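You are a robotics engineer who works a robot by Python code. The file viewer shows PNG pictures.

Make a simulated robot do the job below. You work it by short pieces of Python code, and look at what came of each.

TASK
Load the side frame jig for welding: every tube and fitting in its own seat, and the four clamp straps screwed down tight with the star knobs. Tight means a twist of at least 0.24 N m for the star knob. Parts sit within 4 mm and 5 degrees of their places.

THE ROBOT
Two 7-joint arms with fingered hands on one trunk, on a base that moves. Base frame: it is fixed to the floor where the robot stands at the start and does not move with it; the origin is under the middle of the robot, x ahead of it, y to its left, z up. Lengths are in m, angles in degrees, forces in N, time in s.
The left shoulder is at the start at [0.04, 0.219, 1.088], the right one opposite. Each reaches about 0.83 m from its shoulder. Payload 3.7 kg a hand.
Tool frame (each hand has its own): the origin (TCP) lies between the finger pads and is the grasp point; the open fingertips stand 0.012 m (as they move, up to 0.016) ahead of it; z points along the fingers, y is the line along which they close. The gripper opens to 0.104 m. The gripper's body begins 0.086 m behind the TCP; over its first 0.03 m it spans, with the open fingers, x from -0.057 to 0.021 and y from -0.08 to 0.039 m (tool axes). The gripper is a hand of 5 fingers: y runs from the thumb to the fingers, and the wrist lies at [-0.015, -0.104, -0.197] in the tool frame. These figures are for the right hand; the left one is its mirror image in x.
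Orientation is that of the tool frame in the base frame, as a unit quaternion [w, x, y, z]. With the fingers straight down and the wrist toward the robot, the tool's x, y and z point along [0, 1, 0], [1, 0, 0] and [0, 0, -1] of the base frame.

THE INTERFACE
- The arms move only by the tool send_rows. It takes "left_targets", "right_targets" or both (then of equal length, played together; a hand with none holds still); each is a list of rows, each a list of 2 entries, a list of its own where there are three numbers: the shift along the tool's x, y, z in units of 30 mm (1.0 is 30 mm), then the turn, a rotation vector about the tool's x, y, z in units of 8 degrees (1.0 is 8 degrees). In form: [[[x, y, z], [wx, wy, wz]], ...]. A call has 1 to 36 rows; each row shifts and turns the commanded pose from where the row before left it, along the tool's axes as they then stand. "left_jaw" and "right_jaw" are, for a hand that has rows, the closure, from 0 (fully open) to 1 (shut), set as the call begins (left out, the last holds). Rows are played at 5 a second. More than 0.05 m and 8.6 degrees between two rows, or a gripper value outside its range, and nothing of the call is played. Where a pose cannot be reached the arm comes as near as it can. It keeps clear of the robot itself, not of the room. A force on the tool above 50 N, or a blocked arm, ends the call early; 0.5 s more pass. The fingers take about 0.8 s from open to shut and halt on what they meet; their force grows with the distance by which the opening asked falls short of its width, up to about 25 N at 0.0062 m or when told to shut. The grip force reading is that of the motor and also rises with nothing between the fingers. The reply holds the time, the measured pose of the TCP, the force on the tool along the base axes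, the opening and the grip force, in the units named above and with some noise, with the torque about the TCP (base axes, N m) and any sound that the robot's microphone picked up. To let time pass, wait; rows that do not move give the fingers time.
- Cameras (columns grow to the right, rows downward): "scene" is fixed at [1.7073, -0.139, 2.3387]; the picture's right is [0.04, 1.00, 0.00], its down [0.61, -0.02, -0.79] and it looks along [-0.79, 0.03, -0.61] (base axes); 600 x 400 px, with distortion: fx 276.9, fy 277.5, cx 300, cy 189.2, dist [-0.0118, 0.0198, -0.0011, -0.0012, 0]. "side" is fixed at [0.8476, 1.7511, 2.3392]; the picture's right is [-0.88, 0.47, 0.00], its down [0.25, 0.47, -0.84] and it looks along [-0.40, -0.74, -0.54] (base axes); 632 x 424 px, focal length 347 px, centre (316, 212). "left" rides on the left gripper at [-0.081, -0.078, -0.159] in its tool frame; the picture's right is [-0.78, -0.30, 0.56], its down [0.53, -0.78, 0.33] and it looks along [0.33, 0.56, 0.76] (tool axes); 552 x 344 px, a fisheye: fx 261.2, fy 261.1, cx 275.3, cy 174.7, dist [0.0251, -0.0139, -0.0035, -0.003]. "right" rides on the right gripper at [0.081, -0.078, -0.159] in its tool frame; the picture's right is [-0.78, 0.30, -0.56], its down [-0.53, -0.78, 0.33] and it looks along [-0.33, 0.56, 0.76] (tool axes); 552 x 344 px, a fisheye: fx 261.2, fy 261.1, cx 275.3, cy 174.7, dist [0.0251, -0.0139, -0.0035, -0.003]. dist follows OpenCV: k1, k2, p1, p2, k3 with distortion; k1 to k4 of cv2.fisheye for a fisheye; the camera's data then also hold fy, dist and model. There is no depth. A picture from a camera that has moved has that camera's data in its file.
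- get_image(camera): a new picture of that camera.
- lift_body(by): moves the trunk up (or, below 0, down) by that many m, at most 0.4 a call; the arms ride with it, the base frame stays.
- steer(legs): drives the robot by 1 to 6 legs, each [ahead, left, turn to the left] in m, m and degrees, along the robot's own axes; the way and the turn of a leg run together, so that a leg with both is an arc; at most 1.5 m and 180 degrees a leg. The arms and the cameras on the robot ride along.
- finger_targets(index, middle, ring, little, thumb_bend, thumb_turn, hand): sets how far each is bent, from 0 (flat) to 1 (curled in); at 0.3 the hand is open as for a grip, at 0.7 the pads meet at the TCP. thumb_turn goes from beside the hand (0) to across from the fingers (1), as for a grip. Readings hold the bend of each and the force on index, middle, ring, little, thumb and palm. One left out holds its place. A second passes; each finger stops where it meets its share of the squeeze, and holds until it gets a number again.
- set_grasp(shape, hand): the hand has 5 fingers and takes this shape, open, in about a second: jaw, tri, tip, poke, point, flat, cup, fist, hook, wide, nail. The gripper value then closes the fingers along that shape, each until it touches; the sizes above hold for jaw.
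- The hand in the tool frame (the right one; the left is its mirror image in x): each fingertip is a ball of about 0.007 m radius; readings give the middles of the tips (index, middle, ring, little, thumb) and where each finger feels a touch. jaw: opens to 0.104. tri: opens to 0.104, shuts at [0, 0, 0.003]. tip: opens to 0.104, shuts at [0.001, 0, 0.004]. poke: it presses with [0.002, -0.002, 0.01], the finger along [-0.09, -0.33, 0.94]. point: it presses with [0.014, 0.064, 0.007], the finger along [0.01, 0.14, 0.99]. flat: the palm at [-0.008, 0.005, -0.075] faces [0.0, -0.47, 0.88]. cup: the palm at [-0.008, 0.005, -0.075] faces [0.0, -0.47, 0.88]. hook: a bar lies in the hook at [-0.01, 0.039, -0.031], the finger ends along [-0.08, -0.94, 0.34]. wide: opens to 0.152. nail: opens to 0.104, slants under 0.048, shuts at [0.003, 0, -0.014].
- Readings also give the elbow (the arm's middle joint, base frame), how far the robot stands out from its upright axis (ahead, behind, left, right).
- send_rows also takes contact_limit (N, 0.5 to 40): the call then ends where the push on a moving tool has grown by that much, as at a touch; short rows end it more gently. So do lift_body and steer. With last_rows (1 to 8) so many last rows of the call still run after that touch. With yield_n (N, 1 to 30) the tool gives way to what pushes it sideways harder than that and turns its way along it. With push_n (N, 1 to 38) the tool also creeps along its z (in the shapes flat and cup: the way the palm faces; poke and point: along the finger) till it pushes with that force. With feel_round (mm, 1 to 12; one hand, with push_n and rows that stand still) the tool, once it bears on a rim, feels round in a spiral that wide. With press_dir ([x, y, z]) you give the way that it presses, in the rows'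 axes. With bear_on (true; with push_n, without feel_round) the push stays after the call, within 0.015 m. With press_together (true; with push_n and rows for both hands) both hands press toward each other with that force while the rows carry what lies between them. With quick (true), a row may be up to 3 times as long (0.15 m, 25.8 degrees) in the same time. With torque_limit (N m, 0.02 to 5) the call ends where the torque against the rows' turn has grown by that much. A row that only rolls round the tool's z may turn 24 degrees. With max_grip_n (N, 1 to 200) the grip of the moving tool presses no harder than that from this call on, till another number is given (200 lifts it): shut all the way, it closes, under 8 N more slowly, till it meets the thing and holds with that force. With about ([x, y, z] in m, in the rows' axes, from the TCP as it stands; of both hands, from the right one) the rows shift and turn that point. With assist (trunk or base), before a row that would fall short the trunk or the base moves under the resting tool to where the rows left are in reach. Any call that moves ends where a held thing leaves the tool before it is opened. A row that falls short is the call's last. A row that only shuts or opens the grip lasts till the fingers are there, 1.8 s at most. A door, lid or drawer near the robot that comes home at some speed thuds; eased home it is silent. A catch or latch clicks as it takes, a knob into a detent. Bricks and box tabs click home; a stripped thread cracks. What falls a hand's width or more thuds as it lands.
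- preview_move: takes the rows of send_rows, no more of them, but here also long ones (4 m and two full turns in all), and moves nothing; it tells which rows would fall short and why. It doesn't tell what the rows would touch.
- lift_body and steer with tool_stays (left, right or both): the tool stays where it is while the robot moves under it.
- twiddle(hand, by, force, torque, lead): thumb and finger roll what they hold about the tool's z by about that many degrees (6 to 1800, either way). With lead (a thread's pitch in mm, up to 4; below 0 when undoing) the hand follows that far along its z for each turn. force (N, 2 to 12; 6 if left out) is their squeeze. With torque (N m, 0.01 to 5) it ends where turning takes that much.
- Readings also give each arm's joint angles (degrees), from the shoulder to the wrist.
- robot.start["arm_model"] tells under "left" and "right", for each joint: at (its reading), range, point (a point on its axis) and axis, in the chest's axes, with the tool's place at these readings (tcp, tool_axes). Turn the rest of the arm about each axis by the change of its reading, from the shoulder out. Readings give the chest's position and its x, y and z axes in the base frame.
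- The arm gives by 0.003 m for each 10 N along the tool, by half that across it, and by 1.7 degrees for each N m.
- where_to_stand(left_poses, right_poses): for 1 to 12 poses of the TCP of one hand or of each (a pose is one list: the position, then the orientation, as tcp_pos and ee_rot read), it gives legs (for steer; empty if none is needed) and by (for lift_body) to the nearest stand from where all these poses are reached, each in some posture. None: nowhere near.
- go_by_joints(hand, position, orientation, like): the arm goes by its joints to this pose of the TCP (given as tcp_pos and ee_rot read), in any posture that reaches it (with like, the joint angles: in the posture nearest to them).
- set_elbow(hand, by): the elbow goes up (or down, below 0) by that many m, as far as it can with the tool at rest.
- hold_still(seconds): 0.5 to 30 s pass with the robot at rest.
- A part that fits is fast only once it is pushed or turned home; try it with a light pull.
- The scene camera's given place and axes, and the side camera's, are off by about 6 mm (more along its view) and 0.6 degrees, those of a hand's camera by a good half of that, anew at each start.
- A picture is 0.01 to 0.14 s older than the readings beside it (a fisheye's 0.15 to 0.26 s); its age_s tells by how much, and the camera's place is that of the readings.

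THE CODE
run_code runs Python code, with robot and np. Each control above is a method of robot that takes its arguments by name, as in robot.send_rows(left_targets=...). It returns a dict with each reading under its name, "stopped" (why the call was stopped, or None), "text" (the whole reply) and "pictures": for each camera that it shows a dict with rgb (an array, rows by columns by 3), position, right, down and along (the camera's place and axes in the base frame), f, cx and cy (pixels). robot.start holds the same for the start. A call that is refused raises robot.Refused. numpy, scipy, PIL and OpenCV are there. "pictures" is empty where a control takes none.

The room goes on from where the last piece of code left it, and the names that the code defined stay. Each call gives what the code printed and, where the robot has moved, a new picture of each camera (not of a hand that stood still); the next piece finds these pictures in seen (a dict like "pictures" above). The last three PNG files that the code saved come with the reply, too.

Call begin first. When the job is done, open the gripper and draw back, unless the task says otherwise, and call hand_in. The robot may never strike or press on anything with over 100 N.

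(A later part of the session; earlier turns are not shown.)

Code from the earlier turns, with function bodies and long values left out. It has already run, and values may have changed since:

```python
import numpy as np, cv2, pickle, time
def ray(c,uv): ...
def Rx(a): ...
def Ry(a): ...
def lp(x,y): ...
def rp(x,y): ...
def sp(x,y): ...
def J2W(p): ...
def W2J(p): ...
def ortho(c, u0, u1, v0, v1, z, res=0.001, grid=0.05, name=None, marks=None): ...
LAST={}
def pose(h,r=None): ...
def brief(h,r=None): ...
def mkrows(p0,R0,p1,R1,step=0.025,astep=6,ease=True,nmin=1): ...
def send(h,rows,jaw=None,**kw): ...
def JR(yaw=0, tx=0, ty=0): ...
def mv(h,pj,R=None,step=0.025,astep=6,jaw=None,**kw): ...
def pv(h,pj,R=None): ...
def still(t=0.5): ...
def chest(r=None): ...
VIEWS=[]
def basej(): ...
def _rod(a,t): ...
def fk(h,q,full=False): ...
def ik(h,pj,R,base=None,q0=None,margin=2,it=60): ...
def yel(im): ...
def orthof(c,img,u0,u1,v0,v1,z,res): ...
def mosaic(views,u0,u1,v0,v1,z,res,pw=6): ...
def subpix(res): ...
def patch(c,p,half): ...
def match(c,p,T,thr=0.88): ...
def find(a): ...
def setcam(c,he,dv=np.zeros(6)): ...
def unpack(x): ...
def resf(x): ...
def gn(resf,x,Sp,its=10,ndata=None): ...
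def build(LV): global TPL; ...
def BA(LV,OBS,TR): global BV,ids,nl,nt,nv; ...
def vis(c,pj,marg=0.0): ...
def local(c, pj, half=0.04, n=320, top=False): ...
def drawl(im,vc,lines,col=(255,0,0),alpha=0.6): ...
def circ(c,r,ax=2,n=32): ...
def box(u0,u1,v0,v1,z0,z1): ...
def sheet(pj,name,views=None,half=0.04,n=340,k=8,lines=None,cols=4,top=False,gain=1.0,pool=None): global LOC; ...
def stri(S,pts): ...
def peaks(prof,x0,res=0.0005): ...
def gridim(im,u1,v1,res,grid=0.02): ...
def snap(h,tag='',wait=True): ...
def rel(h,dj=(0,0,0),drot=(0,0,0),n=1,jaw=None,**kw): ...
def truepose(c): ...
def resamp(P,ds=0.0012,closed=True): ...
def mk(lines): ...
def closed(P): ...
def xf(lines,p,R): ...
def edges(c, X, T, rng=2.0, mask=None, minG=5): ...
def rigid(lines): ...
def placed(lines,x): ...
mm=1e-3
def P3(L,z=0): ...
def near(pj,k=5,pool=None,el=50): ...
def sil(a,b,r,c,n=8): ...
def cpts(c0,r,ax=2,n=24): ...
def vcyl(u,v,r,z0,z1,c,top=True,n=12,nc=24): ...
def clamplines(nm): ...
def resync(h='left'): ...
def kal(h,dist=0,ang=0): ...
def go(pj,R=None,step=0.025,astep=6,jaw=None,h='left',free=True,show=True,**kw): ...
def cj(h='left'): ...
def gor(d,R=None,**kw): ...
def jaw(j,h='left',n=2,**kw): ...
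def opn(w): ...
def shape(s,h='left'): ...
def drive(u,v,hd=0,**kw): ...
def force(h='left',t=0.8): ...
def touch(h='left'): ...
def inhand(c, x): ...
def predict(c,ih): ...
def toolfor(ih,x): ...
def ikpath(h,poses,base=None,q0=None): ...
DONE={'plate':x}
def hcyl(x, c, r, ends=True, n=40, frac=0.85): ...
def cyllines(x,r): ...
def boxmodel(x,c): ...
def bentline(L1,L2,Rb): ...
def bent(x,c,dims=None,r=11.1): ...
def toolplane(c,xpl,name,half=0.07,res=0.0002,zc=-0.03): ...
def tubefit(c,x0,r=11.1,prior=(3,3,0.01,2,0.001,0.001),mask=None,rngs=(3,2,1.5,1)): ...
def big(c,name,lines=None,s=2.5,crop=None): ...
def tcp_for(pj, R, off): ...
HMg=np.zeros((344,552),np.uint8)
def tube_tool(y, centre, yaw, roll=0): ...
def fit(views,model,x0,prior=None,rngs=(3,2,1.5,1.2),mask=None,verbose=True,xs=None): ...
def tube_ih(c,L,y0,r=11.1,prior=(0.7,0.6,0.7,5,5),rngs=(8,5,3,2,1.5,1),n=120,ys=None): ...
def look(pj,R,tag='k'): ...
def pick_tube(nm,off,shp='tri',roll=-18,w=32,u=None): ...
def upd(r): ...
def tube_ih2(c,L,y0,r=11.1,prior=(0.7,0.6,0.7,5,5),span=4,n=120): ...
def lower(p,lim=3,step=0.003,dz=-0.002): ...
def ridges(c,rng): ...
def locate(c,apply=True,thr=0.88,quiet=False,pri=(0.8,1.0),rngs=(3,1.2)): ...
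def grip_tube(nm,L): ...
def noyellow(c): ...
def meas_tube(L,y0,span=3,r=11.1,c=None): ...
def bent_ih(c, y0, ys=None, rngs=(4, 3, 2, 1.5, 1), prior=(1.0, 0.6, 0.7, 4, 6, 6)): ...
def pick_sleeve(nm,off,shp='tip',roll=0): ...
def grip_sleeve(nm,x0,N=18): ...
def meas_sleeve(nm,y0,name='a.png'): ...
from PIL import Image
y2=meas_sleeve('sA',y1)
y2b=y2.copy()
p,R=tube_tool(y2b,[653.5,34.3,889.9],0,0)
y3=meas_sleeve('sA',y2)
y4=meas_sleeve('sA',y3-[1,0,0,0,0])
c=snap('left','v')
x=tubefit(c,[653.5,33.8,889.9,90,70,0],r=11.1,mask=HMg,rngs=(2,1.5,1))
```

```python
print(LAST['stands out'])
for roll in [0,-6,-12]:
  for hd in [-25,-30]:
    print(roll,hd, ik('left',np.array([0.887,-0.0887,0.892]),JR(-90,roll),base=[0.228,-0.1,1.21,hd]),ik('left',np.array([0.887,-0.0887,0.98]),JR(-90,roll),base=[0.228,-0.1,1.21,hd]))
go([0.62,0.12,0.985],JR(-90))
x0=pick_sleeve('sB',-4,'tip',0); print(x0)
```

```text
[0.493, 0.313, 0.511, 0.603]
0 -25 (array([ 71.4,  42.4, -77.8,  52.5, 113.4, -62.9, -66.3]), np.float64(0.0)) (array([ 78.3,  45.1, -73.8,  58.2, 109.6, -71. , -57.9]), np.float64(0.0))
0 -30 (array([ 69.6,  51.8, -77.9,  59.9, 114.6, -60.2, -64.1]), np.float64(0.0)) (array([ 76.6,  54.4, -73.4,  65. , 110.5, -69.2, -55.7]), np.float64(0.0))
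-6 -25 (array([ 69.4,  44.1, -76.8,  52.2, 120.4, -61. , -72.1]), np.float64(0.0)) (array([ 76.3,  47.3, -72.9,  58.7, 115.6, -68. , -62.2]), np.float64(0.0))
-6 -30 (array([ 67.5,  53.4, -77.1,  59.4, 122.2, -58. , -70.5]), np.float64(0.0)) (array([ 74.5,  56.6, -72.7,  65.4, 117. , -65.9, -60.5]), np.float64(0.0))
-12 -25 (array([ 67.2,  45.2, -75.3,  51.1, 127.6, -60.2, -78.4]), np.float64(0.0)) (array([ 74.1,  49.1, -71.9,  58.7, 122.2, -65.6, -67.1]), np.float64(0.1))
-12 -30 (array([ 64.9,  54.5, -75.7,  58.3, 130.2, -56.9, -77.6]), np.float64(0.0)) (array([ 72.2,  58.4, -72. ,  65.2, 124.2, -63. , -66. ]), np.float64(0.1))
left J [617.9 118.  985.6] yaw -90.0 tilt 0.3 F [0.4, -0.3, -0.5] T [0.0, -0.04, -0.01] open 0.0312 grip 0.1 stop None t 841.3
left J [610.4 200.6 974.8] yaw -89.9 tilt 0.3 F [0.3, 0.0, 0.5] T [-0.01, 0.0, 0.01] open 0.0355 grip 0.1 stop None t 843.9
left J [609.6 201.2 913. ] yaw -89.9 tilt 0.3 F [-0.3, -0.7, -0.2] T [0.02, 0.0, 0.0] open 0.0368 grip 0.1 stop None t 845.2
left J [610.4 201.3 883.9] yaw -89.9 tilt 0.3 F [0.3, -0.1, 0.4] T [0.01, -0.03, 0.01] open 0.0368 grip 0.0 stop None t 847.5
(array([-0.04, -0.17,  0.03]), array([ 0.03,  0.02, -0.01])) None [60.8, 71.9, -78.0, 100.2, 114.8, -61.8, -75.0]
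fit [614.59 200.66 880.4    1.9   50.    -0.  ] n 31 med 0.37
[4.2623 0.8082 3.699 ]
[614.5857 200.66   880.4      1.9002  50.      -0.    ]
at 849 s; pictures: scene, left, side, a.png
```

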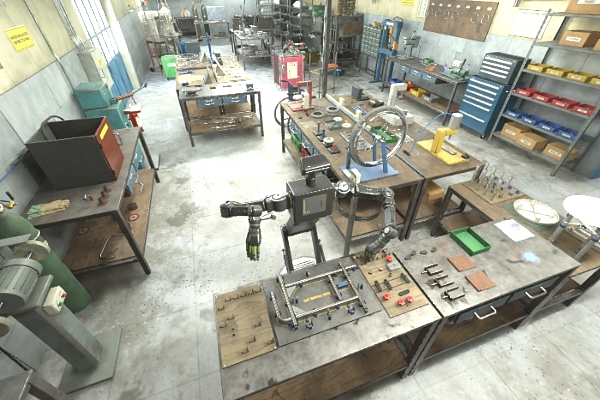

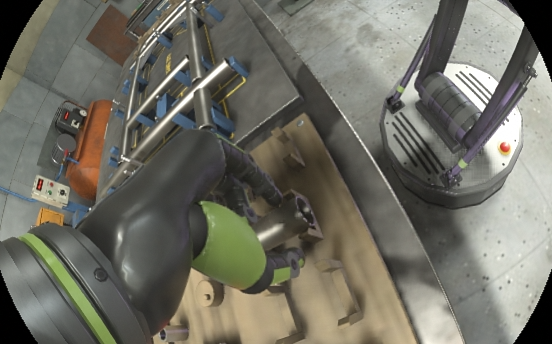

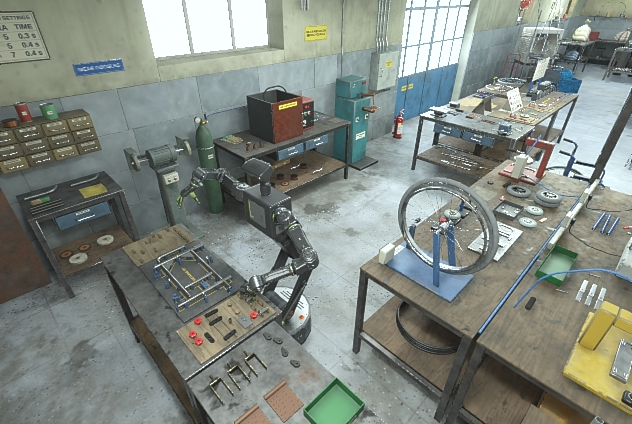

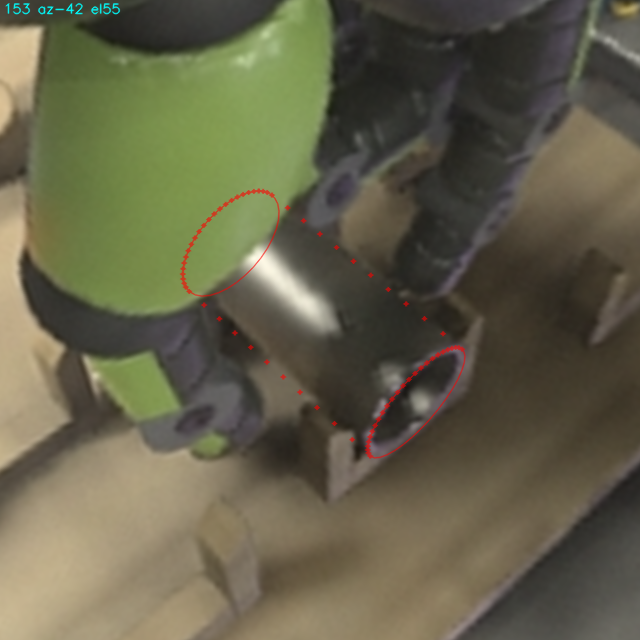

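```python
gor([0,0,-0.001],step=0.002,contact_limit=4)
y=grip_sleeve('sB',x0); print(y)
go([0.66,0.05,0.99],JR(-90))
drive(0.225,-0.09,-25)
print(cj(), LAST['left_joint angles'], LAST['stands out'])
```

```text
left J [611.1 201.3 882. ] yaw -89.9 tilt 0.3 F [-0.6, 0.4, 0.2] T [0.0, -0.01, 0.0] open 0.0368 grip 0.2 stop None t 849.5
open 0.0282 grip 0.0 ff [0.0, 0.0, 0.0, 0.0, 0.1, 0.1] F [-0.1, -1.1, -1.1] tips [[0.1, 22.1, 4.2], [8.8, -3.9, -47.8], [25.5, -7.0, -55.3], [35.6, -8.2, -61.3], [0.0, -22.9, 2.7]]
open 0.0225 grip 18.5 ff [25.6, 0.0, 0.1, 0.0, 17.0, 0.1] F [7.4, 0.8, -0.5] tips [[-10.6, 14.6, 4.6], [8.6, -4.0, -55.3], [24.8, -6.8, -61.9], [36.0, -6.9, -67.6], [-2.7, -17.4, 3.3]]
[[-0.0135, 0.0124, 0.0026], None, None, None, [-0.0042, -0.012, 0.0016]]
fit [615.65 202.01 880.4    2.64  50.    -0.  ] n 16 med 0.27
[ 5.0636 -1.3623  1.4988]
left J [608.7 200.5 902.4] yaw -89.9 tilt 0.3 F [-0.6, -0.8, -0.9] T [0.02, 0.0, 0.01] open 0.0114 grip 17.8 stop None t 854.4
(array([-0.08,  0.13, -0.64]), array([ 0.03, -0.01,  0.05])) [[-0.0024, 0.0115, -0.0178], [0.0063, 0.0052, -0.0311], None, None, [-0.0016, -0.0084, -0.0109]]
left J [610.  201.3 982.7] yaw -89.9 tilt 0.3 F [0.1, -0.1, -1.0] T [0.02, 0.02, -0.02] open 0.0114 grip 17.8 stop None t 857.3
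[ 5.0636 -1.3623  1.4988]
left J [660.2  49.6 991.2] yaw -89.9 tilt 0.3 F [0.8, -0.1, 0.1] T [0.01, -0.02, 0.03] open 0.0114 grip 18.1 stop None t 859.5
base [  0.2275  -0.0942 -24.7297] None
[ 0.6812 -0.1491  0.9902] [76.4, 51.5, -75.6, 102.7, 107.5, -67.2, -44.4] [0.504, 0.31, 0.527, 0.603]
at 862 s; pictures: scene, right, left, side
```

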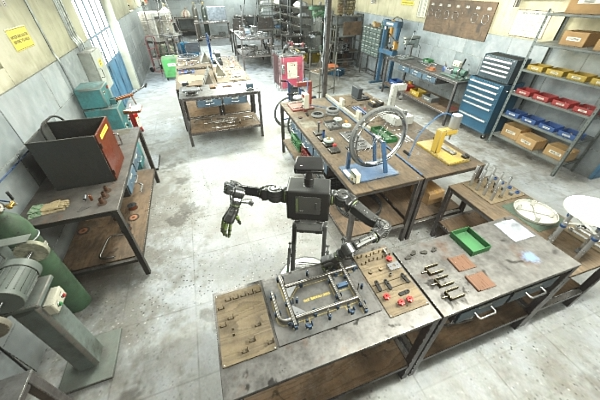

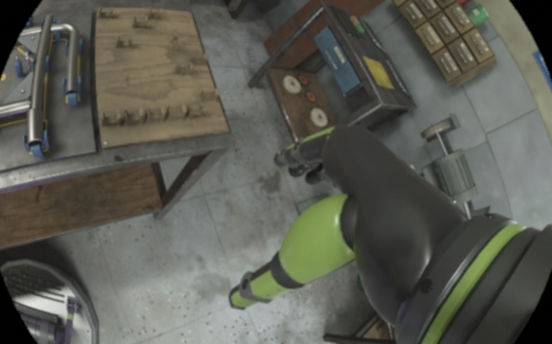

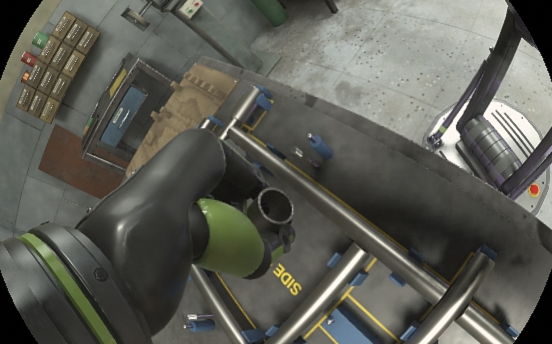

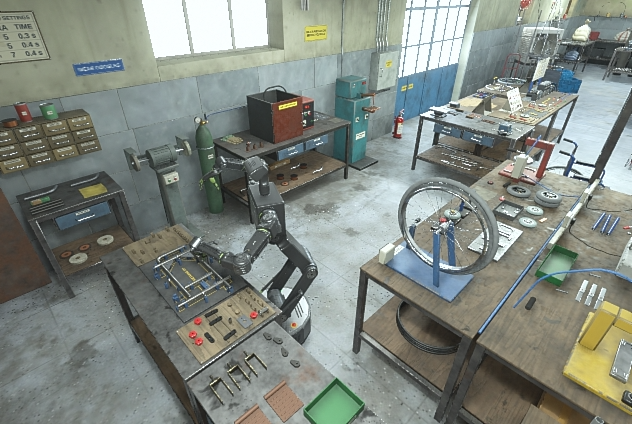

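```python
c=snap('left','g'); locate(c)
print(touch(), LAST['left_fingertips'], LAST['left_finger forces'], LAST['left_bend'], force())
Image.fromarray(c['rgb'][140:320,180:360]).resize((900,900),Image.BICUBIC).save('a.png')
```

```text
loc n 50 0 tcp err [ 1.31 -0.46  0.18] rot [-0.   -0.03  0.01] res 0.05
[[-0.002, 0.0123, -0.0171], [0.0069, 0.0062, -0.031], None, None, [-0.0001, -0.0082, -0.011]] [[-0.0025, 0.0039, 0.0022], [0.0089, -0.0025, -0.0602], [0.0249, -0.0041, -0.0645], [0.0376, -0.0047, -0.0699], [-0.0017, -0.0072, 0.0006]] [15.2, 12.1, 0.0, 0.1, 18.6, 0.1] [0.71, 1.0, 1.0, 1.0, 0.67, 1.0] (array([ 0.04,  0.17, -0.65]), array([ 0.01, -0.01,  0.  ]))
at 863 s; pictures: scene, side, a.png
```

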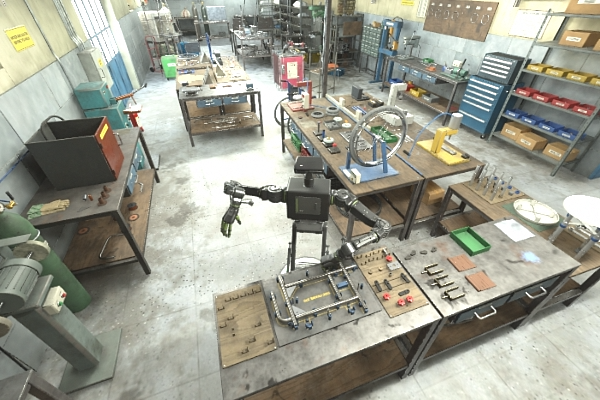

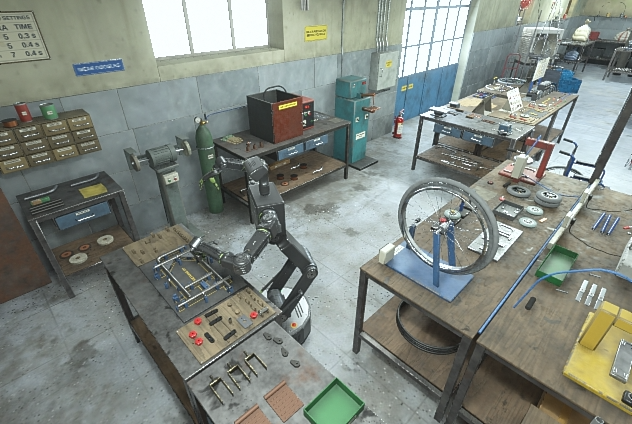

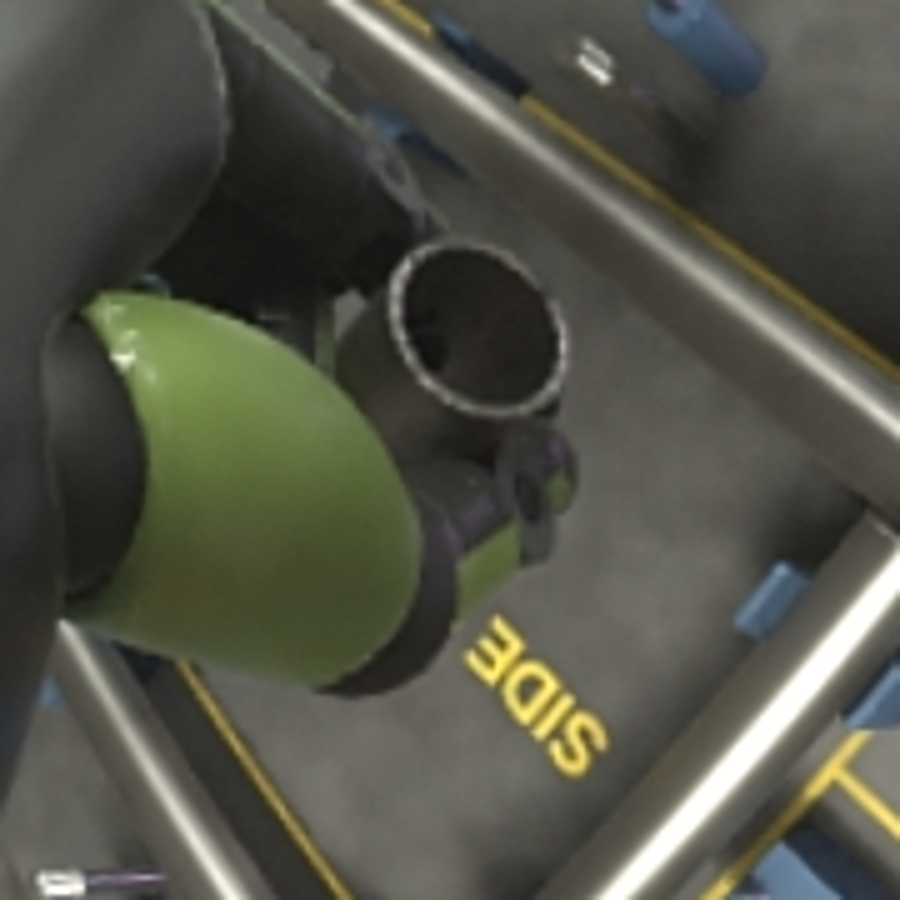

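```python
import types
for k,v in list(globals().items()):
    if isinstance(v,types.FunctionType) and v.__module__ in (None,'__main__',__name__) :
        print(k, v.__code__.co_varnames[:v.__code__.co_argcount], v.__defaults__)
print(c.keys())
```

```text
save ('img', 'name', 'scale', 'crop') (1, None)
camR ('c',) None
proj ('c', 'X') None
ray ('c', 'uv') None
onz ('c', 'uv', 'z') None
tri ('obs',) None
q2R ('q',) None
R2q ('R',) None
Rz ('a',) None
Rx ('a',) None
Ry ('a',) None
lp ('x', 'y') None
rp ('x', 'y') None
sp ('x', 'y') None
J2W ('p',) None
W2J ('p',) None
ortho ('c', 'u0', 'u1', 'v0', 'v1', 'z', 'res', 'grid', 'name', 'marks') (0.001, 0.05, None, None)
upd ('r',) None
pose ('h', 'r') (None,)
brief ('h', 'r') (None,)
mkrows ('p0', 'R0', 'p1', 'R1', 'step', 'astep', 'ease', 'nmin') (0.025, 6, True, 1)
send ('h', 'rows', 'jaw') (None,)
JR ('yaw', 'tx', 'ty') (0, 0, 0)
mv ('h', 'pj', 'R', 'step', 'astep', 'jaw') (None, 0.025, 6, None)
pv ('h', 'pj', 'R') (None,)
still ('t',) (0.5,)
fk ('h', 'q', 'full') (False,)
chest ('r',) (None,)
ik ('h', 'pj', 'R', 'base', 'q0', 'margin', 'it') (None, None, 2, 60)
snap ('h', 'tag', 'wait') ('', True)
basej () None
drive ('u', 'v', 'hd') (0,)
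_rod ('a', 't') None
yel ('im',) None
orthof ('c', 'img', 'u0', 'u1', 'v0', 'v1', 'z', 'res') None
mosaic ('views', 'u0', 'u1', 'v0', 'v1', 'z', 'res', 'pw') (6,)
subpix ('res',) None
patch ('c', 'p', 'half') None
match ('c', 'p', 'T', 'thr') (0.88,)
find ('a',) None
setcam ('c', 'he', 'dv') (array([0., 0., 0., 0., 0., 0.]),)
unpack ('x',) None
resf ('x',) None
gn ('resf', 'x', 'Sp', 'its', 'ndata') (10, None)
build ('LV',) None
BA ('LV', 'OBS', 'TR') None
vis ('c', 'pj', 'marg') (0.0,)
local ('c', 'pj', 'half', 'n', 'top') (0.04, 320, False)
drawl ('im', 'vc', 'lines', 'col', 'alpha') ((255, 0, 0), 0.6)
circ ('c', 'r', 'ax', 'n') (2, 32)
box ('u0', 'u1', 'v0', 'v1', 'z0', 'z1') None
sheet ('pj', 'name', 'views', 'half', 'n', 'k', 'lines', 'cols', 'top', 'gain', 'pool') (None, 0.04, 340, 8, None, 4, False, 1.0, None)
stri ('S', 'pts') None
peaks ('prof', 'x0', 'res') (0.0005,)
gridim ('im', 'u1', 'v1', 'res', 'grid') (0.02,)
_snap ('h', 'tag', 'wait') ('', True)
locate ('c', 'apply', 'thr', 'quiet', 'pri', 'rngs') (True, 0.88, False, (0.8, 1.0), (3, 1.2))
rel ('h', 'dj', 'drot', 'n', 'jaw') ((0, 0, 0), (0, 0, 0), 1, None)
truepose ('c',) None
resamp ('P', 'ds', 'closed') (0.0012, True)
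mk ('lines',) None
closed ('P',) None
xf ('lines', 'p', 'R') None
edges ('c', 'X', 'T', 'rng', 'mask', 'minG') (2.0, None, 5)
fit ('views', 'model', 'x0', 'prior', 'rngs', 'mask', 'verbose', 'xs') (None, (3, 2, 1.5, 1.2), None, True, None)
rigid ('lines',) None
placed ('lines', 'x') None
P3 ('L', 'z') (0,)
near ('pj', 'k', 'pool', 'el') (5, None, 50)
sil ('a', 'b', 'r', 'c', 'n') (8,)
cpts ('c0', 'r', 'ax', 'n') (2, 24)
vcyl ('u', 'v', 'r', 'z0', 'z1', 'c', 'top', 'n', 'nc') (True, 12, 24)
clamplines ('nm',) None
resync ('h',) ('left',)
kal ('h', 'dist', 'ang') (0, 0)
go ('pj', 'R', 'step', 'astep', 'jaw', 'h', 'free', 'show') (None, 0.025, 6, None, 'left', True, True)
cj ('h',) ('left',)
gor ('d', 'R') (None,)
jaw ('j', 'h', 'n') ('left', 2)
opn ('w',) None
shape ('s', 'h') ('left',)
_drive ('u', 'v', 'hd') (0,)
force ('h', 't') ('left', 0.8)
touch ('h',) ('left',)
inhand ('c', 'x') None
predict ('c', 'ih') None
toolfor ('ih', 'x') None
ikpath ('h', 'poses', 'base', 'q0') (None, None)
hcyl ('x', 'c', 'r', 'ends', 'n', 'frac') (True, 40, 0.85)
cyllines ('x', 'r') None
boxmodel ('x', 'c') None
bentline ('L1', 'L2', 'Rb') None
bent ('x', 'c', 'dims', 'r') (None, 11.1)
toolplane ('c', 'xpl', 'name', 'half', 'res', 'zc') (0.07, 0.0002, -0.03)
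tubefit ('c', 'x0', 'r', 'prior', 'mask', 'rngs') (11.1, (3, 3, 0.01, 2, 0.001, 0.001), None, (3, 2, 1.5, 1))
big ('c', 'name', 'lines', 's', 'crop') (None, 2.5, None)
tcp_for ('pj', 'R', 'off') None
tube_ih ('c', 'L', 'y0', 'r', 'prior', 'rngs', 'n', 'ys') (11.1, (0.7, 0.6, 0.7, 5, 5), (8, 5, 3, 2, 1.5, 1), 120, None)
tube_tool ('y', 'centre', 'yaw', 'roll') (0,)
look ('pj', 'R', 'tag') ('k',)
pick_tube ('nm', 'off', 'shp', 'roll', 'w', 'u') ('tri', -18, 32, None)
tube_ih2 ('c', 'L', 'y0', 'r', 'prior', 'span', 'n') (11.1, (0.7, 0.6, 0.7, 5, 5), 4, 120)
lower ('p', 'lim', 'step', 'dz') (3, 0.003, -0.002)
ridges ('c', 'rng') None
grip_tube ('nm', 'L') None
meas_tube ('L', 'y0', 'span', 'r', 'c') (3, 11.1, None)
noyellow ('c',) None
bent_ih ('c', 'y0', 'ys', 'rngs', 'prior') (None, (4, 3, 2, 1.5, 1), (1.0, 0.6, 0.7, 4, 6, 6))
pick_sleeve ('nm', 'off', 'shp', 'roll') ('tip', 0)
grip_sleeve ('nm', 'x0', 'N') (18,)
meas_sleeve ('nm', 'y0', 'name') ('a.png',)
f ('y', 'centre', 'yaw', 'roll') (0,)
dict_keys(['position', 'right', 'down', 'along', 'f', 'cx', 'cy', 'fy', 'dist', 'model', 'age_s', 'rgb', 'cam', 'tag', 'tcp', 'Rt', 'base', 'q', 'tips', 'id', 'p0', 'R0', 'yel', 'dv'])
at 863 s; pictures: none, as the robot has not moved
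```

```python
from scipy.optimize import least_squares
print(c['tcp'], c['position'], cj(), pose('left')[0])
pt,Rt=truepose(c); print(pt)
pts=np.array([(455,243),(520,262),(560,320),(563,360),(540,400),(497,413),(440,392),(403,340),(395,295),(412,258)])/5.0+[180,140]-0.4
print(ray(c,pts[0]))
rays=np.array([ray(c,q) for q in pts]); o=np.array(c['position'])
# to tool frame
ot=Rt.T@(o-pt)*1e3; rt=(Rt.T@rays.T).T; print(ot)
def res(x,rr=11.8):
    C=x[:3]; a=np.array([np.cos(np.radians(x[4]))*np.cos(np.radians(x[3])),np.cos(np.radians(x[4]))*np.sin(np.radians(x[3])),np.sin(np.radians(x[4]))])
    t=((C-ot)@a)/(rt@a); X=ot+rt*t[:,None]
    return np.linalg.norm(X-C,axis=1)-rr
for init in [[-15,0,-30,0,40],[-15,0,-30,60,70],[-15,0,-30,90,40]]:
    s=least_squares(res,init); print(np.round(s.x,1),np.abs(s.fun).max())
```

```text
[0.6953 0.0533 0.9902] [0.6268 0.1403 1.1488] [ 0.6812 -0.1491  0.9902] [0.6953 0.0532 0.9902]
[0.6967 0.0532 0.9904]
[ 0.2983 -0.57   -0.7656]
[ -81.0217  -75.3395 -159.0609]
[-17.8  -0.5 -29.4   9.   28.8] 0.2790828272640411
[-17.1  -1.  -29.8 113.7  50.5] 0.27069441575444486
[-17.1  -1.  -29.8 113.7  50.5] 0.2706942407557733
at 863 s; pictures: none, as the robot has not moved
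```

```python
TT=[]
for i in range(4):
    still(0.5); TT.append([t for t in touch() if t is not None])
TT=np.mean(np.array(TT),0)*1e3; print(TT)
def axis(x): return np.array([np.cos(np.radians(x[4]))*np.cos(np.radians(x[3])),np.cos(np.radians(x[4]))*np.sin(np.radians(x[3])),np.sin(np.radians(x[4]))])
def res2(x):
    a=axis(x); d=TT-x[:3]; pr=np.linalg.norm(d-np.outer(d@a,a),axis=1)-12.5
    return np.r_[res(x,x[5])/0.2,pr/0.5,(x[5]-11.8)/0.2]
s=least_squares(res2,[-17.8,-0.5,-29.4,9,28.8,11.8]); print(np.round(s.x,1),np.round(s.fun,1))
a=axis(s.x); C=s.x[:3]+25*a; print(C)
yb=np.array([C[0]/a[0],C[1]-a[1]*C[0]/a[0],C[2]-a[2]*C[0]/a[0],s.x[3],-s.x[4]]); print(yb)
p,R=tube_tool(yb,[614.0,199.9,880.4],-90,0); print(p)
for t in np.array(LAST['left_fingertips']): print(np.round((p+W2J(R@t))*1e3,1))
for bv in [-0.1,-0.05,0,0.05,0.1]:
    print(bv,ik('left',p+[0,0,0.01],R,base=[0.225,bv,1.21,0]),ik('left',p+[0,0,0.1],R,base=[0.225,bv,1.21,0]))
V=[v for v in VIEWS if v['cam']=='left'][-3:]
sheet(np.array([0.614,0.1379,0.875]),'a.png',k=6,half=0.045,n=340,cols=3)
```

```text
[[ -2.675  11.775 -16.5  ]
 [  6.95    5.825 -30.9  ]
 [ -1.025  -7.85  -10.925]]
[-19.   -2.  -32.    7.8  28.9  11.6] [-1.1  1.1 -0.4 -0.8 -0.3  0.3  0.7 -1.3  0.1  0.8 -0.2  0.5  1.2 -0.9]
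[  2.6633   0.9869 -19.8722]
[  3.0706   0.6206 -21.3558   7.8293 -28.8922]
[0.6212 0.2005 0.8617]
[620.5 196.3 858.8]
[599.5 204.2 918.5]
[611.1 208.  929.8]
[619.5 210.3 940.5]
[619.1 207.4 859.8]
-0.1 (array([ 48.9,  85. , -80.7, 114.6, 114.9, -21.2, -92.8]), np.float64(0.0)) (array([ 60.2,  91.6, -76.7, 121.8, 112.1, -32.6, -80. ]), np.float64(0.1))
-0.05 (array([ 51.1,  80.1, -82.8, 119.9,  87.1, -19.5, -63.6]), np.float64(0.1)) (array([ 61.3,  86.1, -77. , 127.4,  93.9, -31.4, -59.3]), np.float64(0.1))
0 (array([ 51. ,  73.6, -82.5, 123.7,  61.4, -23. , -36.7]), np.float64(0.1)) (array([ 62.9,  78.7, -78.2, 131.4,  75.6, -33.7, -38.6]), np.float64(0.0))
0.05 (array([ 50.2,  65.6, -81.4, 125.8,  45.5, -29.9, -20. ]), np.float64(0.0)) (array([ 64.5,  69.7, -79.6, 133.8,  60.9, -38.8, -21.5]), np.float64(0.0))
0.1 (array([ 50.8,  56.6, -82. , 126.3,  35.9, -37.4,  -9.7]), np.float64(0.0)) (array([ 66.1,  59.5, -81.4, 134.2,  50.5, -45.3,  -8.7]), np.float64(0.0))
at 865 s; pictures: scene, side, a.png
```

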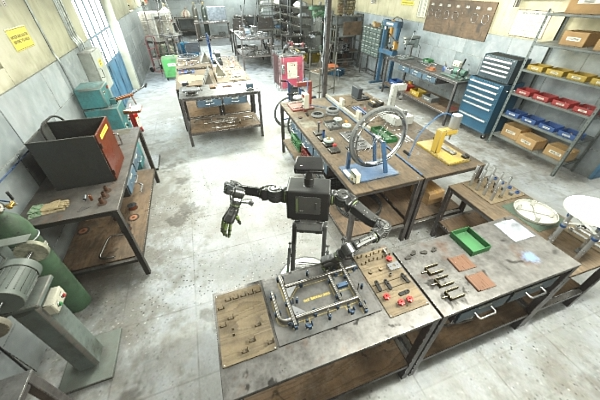

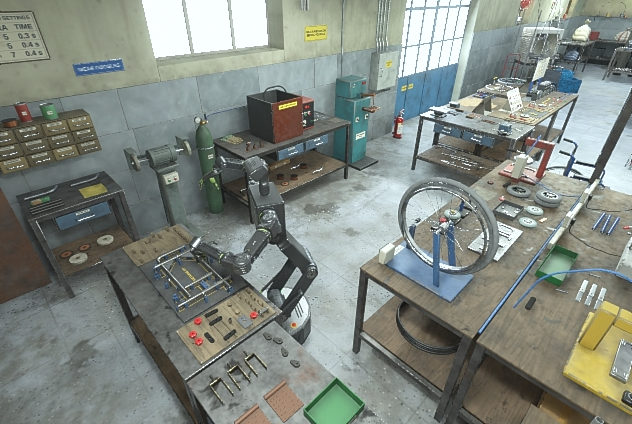

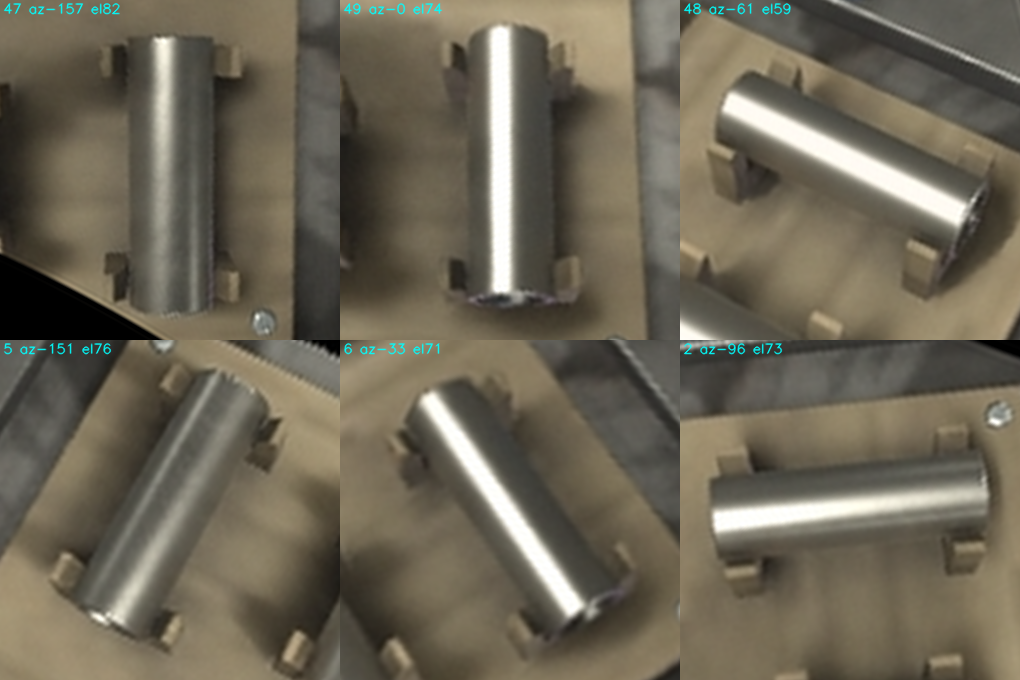

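```python
drive(0.225,0.04,0); print(cj(),touch())
p,R=tube_tool(yb,[613.0,199.9,880.4],-90,0)
go(p+[0,0,0.12],R,astep=4); print(touch())
go(p+[0,0,0.045],R,step=0.01); print(touch())
c=snap('left','g'); locate(c)
pt,Rt=truepose(c)
Cj=W2J(pt+Rt@(C*mm)); aj=W2J(Rt@a); print(Cj*1e3,aj)
xs=[*(Cj*1e3),np.degrees(np.arctan2(aj[1],aj[0])),50,np.degrees(np.arcsin(aj[2]))]
ln=cyllines(xs,12.5)+cyllines([614,199.9,880.4,0,50,0],12.5)
sheet(np.array([0.614,0.2,0.9]),'a.png',views=[c],half=0.07,n=700,lines=ln)
```

```text
base [0.1971 0.0373 0.0703] None
[0.6325 0.1754 0.9904] [[-0.0035, 0.0114, -0.0162], [0.0063, 0.0067, -0.0312], None, None, [-0.002, -0.0066, -0.0094]]
left J [620.2 200.2 983.1] yaw -83.0 tilt 29.0 F [-0.3, -0.9, -0.4] T [0.03, -0.03, -0.02] open 0.009 grip 18.1 stop None t 870.3
[[-0.0036, 0.0122, -0.0152], [0.0057, 0.0058, -0.0314], None, None, [-0.0022, -0.0067, -0.0103]]
left J [619.6 200.8 906.5] yaw -83.1 tilt 28.9 F [0.1, 0.3, 0.2] T [0.03, -0.03, 0.0] open 0.0096 grip 17.2 stop None t 872.7
[[-0.0032, 0.0119, -0.0166], [0.0058, 0.0061, -0.0315], None, None, [-0.002, -0.0065, -0.0095]]
loc n 0 0 tcp err [ 0.  0. -0.] rot [0. 0. 0.] res None
[612.3911 199.9617 925.53  ] [1.     0.001  0.0009]
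at 873 s; pictures: scene, right, left, side, a.png
```

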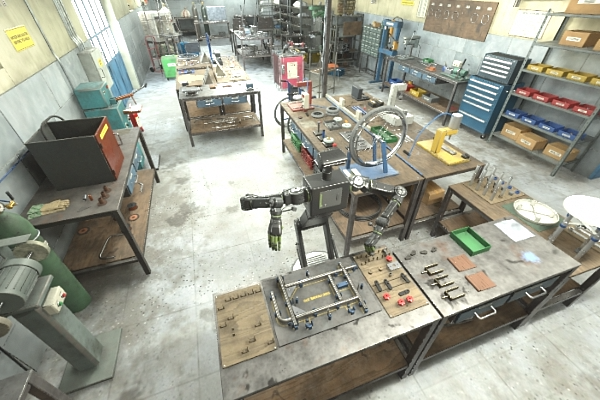

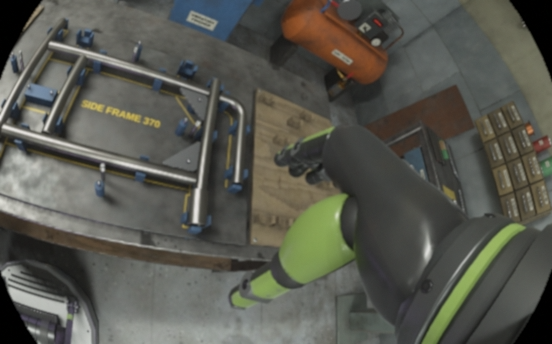

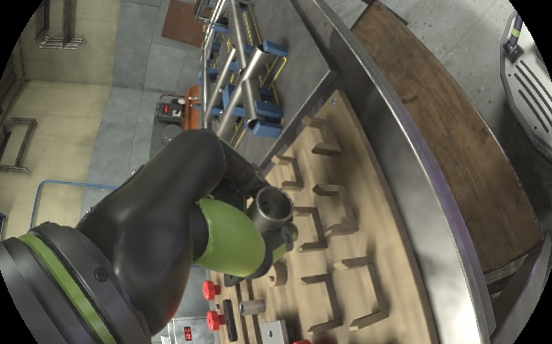

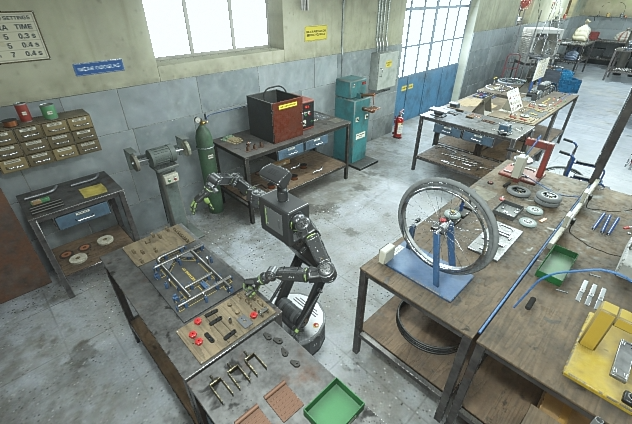

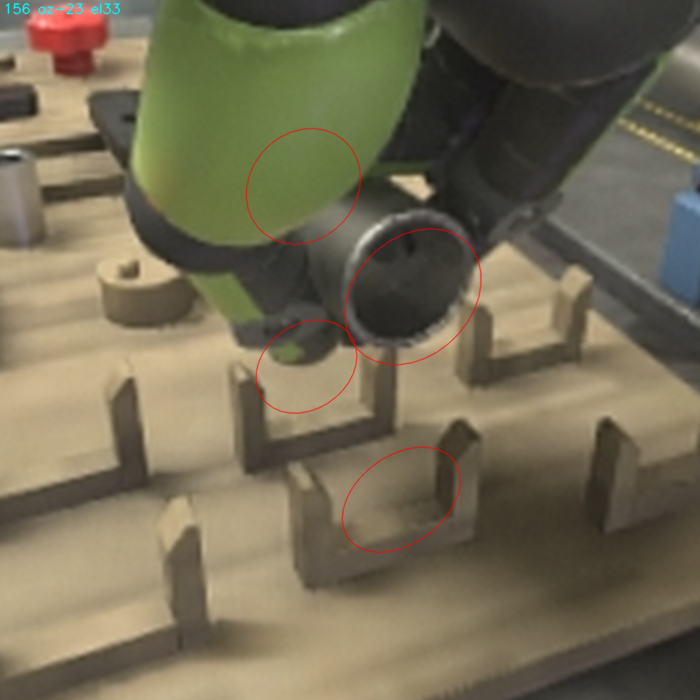

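```python
L_=local(c,np.array([0.614,0.2,0.9]),0.07,700); print(type(L_),len(L_),[type(q) for q in L_])
vc=L_[1]
pts=np.array([(430,211),(461,225),(475,262),(462,305),(430,335),(395,346),(362,335),(349,295),(362,252),(395,220)],float)
rays=np.array([ray(vc,q) for q in pts]); o=np.array(c['position'])
ot=Rt.T@(o-pt)*1e3; rt=(Rt.T@rays.T).T
TT=[]
for i in range(4):
    still(0.5); TT.append([t for t in touch() if t is not None])
TT=np.mean(np.array(TT),0)*1e3; print(TT)
s=least_squares(res2,[-17.8,-0.5,-29.4,9,28.8,11.8]); print(np.round(s.x,1),np.round(s.fun,1))
a=axis(s.x); C=s.x[:3]+25*a; print(C)
yb=np.array([C[0]/a[0],C[1]-a[1]*C[0]/a[0],C[2]-a[2]*C[0]/a[0],s.x[3],-s.x[4]]); print(yb)
Cj=W2J(pt+Rt@(C*mm)); aj=W2J(Rt@a); print(Cj*1e3,aj)
```

```text
<class 'dict'> 9 [<class 'str'>, <class 'str'>, <class 'str'>, <class 'str'>, <class 'str'>, <class 'str'>, <class 'str'>, <class 'str'>, <class 'str'>]
Traceback (most recent call last):
  File "code99", line 2, in <module>
    vc=L_[1]
       ~~^^^
KeyError: 1
at 873 s; pictures: none, as the robot has not moved
```

```python
vc=L_
pts=np.array([(430,211),(461,225),(475,262),(462,305),(430,335),(395,346),(362,335),(349,295),(362,252),(395,220)],float)
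rays=np.array([ray(vc,q) for q in pts]); o=np.array(c['position'])
ot=Rt.T@(o-pt)*1e3; rt=(Rt.T@rays.T).T
TT=[]
for i in range(4):
    still(0.5); TT.append([t for t in touch() if t is not None])
TT=np.mean(np.array(TT),0)*1e3; print(TT)
s=least_squares(res2,[-17.8,-0.5,-29.4,9,28.8,11.8]); print(np.round(s.x,1),np.round(s.fun,1))
a=axis(s.x); C=s.x[:3]+25*a; print(C)
yb=np.array([C[0]/a[0],C[1]-a[1]*C[0]/a[0],C[2]-a[2]*C[0]/a[0],s.x[3],-s.x[4]]); print(yb)
Cj=W2J(pt+Rt@(C*mm)); aj=W2J(Rt@a); print(Cj*1e3,aj)
```

```text
[[ -3.2    12.15  -16.1  ]
 [  6.075   5.875 -30.725]
 [ -2.025  -6.925  -8.9  ]]
[-15.3   0.3 -30.9   2.7  32.8  12.1] [ 0.1  0.6  1.4  0.5 -1.8 -0.6  1.9  0.2 -0.2 -0.4  0.1 -0.   2.7  1.7]
[  5.6512   1.3068 -17.3016]
[  6.734    1.0432 -20.9542   2.6705 -32.8479]
[616.2635 200.0581 924.7344] [ 0.9946  0.0767 -0.0695]
at 875 s; pictures: scene, side
```

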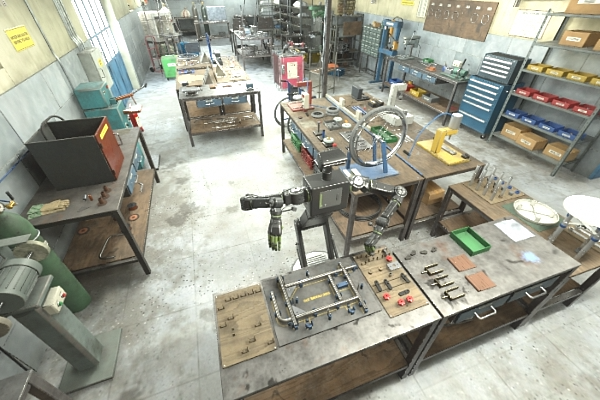

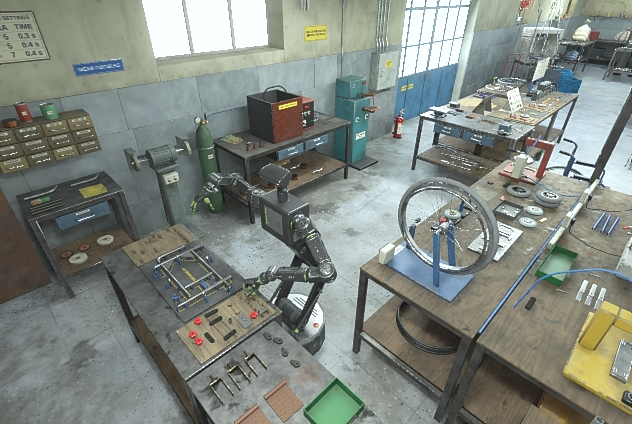

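```python
yb=np.array([5.4,0.9,-21.1,4.5,-31.5])
p,R=tube_tool(yb,[613.5,199.9,880.4],-90,0); print(p)
for t in np.array(LAST['left_fingertips']): print(np.round((p+W2J(R@t))*1e3,1))
go(p+[0,0,0.03],R,step=0.005,contact_limit=3,free=False)
go(p+[0,0,0.009],R,step=0.002,contact_limit=2.5,free=False); print(force(),touch())
c=snap('left','g')
sheet(np.array([0.614,0.2,0.885]),'a.png',views=[c],half=0.06,n=700,lines=cyllines([614,199.9,880.4,0,50,0],12.5))
```

```text
[0.6191 0.2008 0.8624]
[617.8 196.4 858.6]
[595.  204.  918.2]
[606.3 206.8 930.2]
[614.2 208.4 941.4]
[617.1 208.  859.5]
left J [620.1 200.2 892. ] yaw -86.2 tilt 31.4 F [0.7, -1.2, 0.1] T [-0.01, 0.0, 0.0] open 0.0096 grip 17.9 stop None t 876.7
STOPPED: stopped in row 12 (left hand): the force on the tool changed by as much as was asked; the commanded pose now lies on the row's line, as far along as the tool got
left J [619.9 201.  875.1] yaw -86.4 tilt 31.1 F [1.8, 0.7, 1.1] T [0.0, 0.06, -0.03] open 0.0096 grip 18.2 stop stopped in row 12 (left hand): the force on the tool changed by as much as was asked; the commanded pose now lies on the row's line, as far along as the tool got t 879.7
(array([2.71, 0.32, 0.39]), array([ 0.02,  0.08, -0.07])) [[-0.0017, 0.0127, -0.0168], [0.0063, 0.0054, -0.0325], None, None, [-0.002, -0.0073, -0.0107]]
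at 881 s; pictures: scene, left, side, a.png
```

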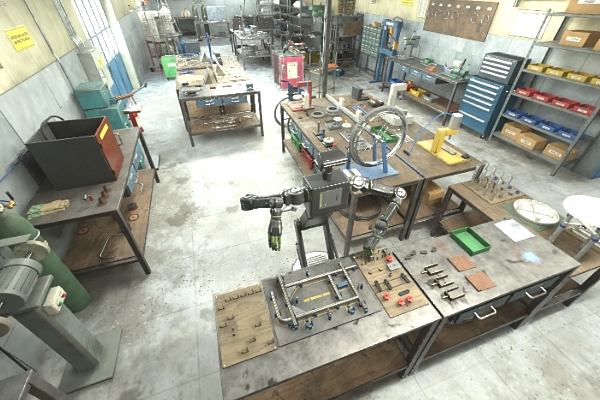

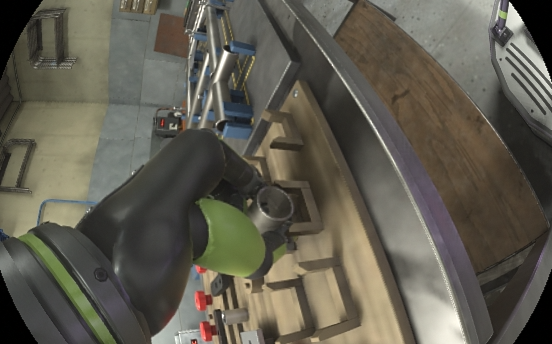

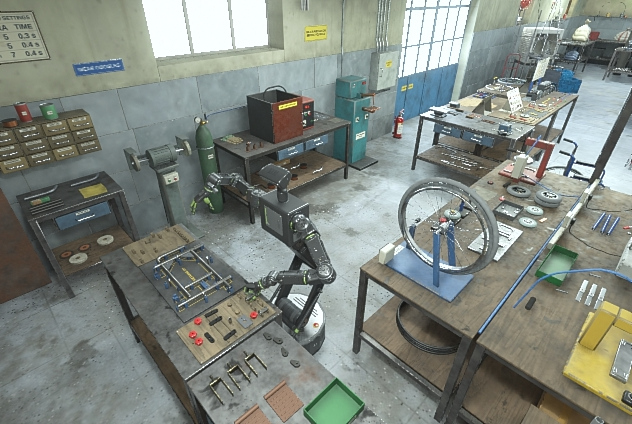

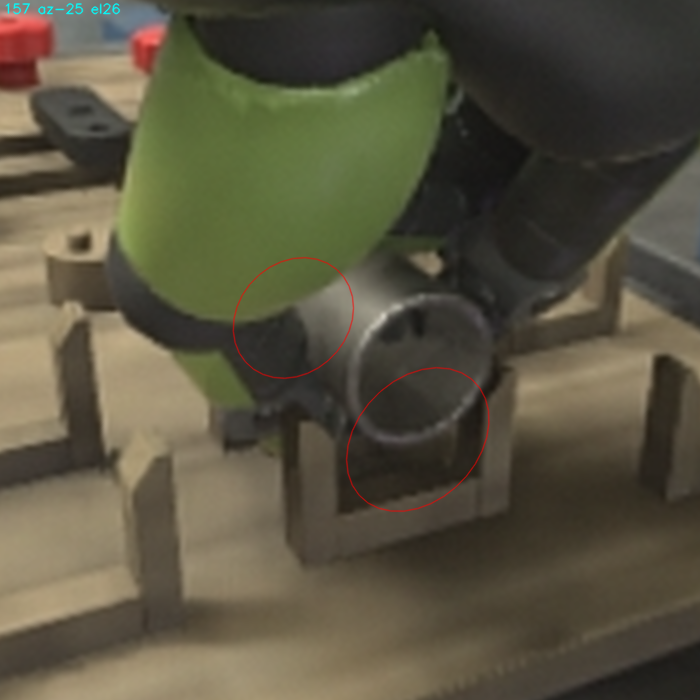

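```python
gor([0.0015,0,-0.0015],step=0.0015,contact_limit=2.5); print(force(),touch())
for w in [13,17,21,25,29,34]:
    jaw(opn(w)); print(touch())
c=snap('left','g')
sheet(np.array([0.614,0.2,0.885]),'a.png',views=[c],half=0.06,n=700,lines=cyllines([614,199.9,880.4,0,50,0],12.5))
```

```text
left J [620.5 201.8 874. ] yaw -86.4 tilt 31.2 F [0.1, 0.3, 0.9] T [0.02, 0.03, -0.03] open 0.0094 grip 18.0 stop None t 881.7
(array([1.2 , 0.11, 0.13]), array([-0.02, -0.02, -0.02])) [[-0.0017, 0.0116, -0.0167], [0.0064, 0.0051, -0.0316], None, None, [-0.0019, -0.0081, -0.0115]]
open 0.0128 grip 0.1 ff [2.0, 0.9, 0.0, 0.1, 1.7, 0.0] F [-0.1, 0.2, 0.0] tips [[-2.5, 7.2, 2.2], [8.9, -2.5, -60.2], [24.9, -4.1, -64.5], [37.6, -4.7, -69.9], [-2.5, -8.9, 0.8]]
[[-0.0001, 0.0139, -0.0198], [0.0062, 0.0062, -0.0308], None, None, [-0.001, -0.0111, -0.0149]]
open 0.0166 grip 6.0 ff [3.0, 0.0, 0.1, 0.0, 0.6, 0.0] F [-0.4, -0.8, 1.3] tips [[-1.0, 11.0, 2.9], [8.0, -3.8, -49.6], [24.8, -6.8, -57.6], [35.7, -8.0, -63.6], [-1.1, -14.2, 1.6]]
[[0.0016, 0.0112, 0.0065], None, None, None, [0.0002, -0.0105, -0.009]]
open 0.0219 grip 0.1 ff [3.0, 0.1, 0.0, 0.1, 0.0, 0.0] F [-3.6, -0.5, -0.7] tips [[-1.3, 12.1, 1.5], [8.0, -3.8, -49.6], [24.8, -6.8, -57.6], [35.7, -8.0, -63.6], [-0.8, -15.8, 2.2]]
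[[0.0044, 0.0122, 0.0092], None, None, None, None]
open 0.0253 grip 0.0 ff [3.6, 0.0, 0.0, 0.1, 0.0, 0.1] F [-3.6, 0.5, 0.3] tips [[-1.3, 15.6, 2.9], [8.0, -3.8, -49.6], [24.8, -6.8, -57.6], [35.7, -8.0, -63.6], [-1.1, -18.3, 2.2]]
[[0.0038, 0.0144, 0.0095], None, None, None, None]
open 0.0295 grip 0.1 ff [1.1, 0.0, 0.1, 0.1, 0.0, 0.0] F [-0.5, -1.5, -0.1] tips [[-0.1, 24.6, 5.1], [8.3, -3.7, -47.7], [24.8, -7.2, -55.0], [36.2, -9.4, -62.1], [0.0, -21.9, 4.1]]
[[0.0043, 0.0201, 0.0067], None, None, None, None]
open 0.0316 grip 0.0 ff [0.6, 0.0, 0.0, 0.0, 0.0, 0.0] F [-0.6, -0.4, 0.5] tips [[-0.1, 24.6, 5.1], [8.3, -3.7, -47.7], [24.8, -7.2, -55.0], [36.2, -9.4, -62.1], [0.7, -25.5, 3.1]]
[[0.0044, 0.02, 0.0069], None, None, None, None]
at 889 s; pictures: scene, left, side, a.png
```

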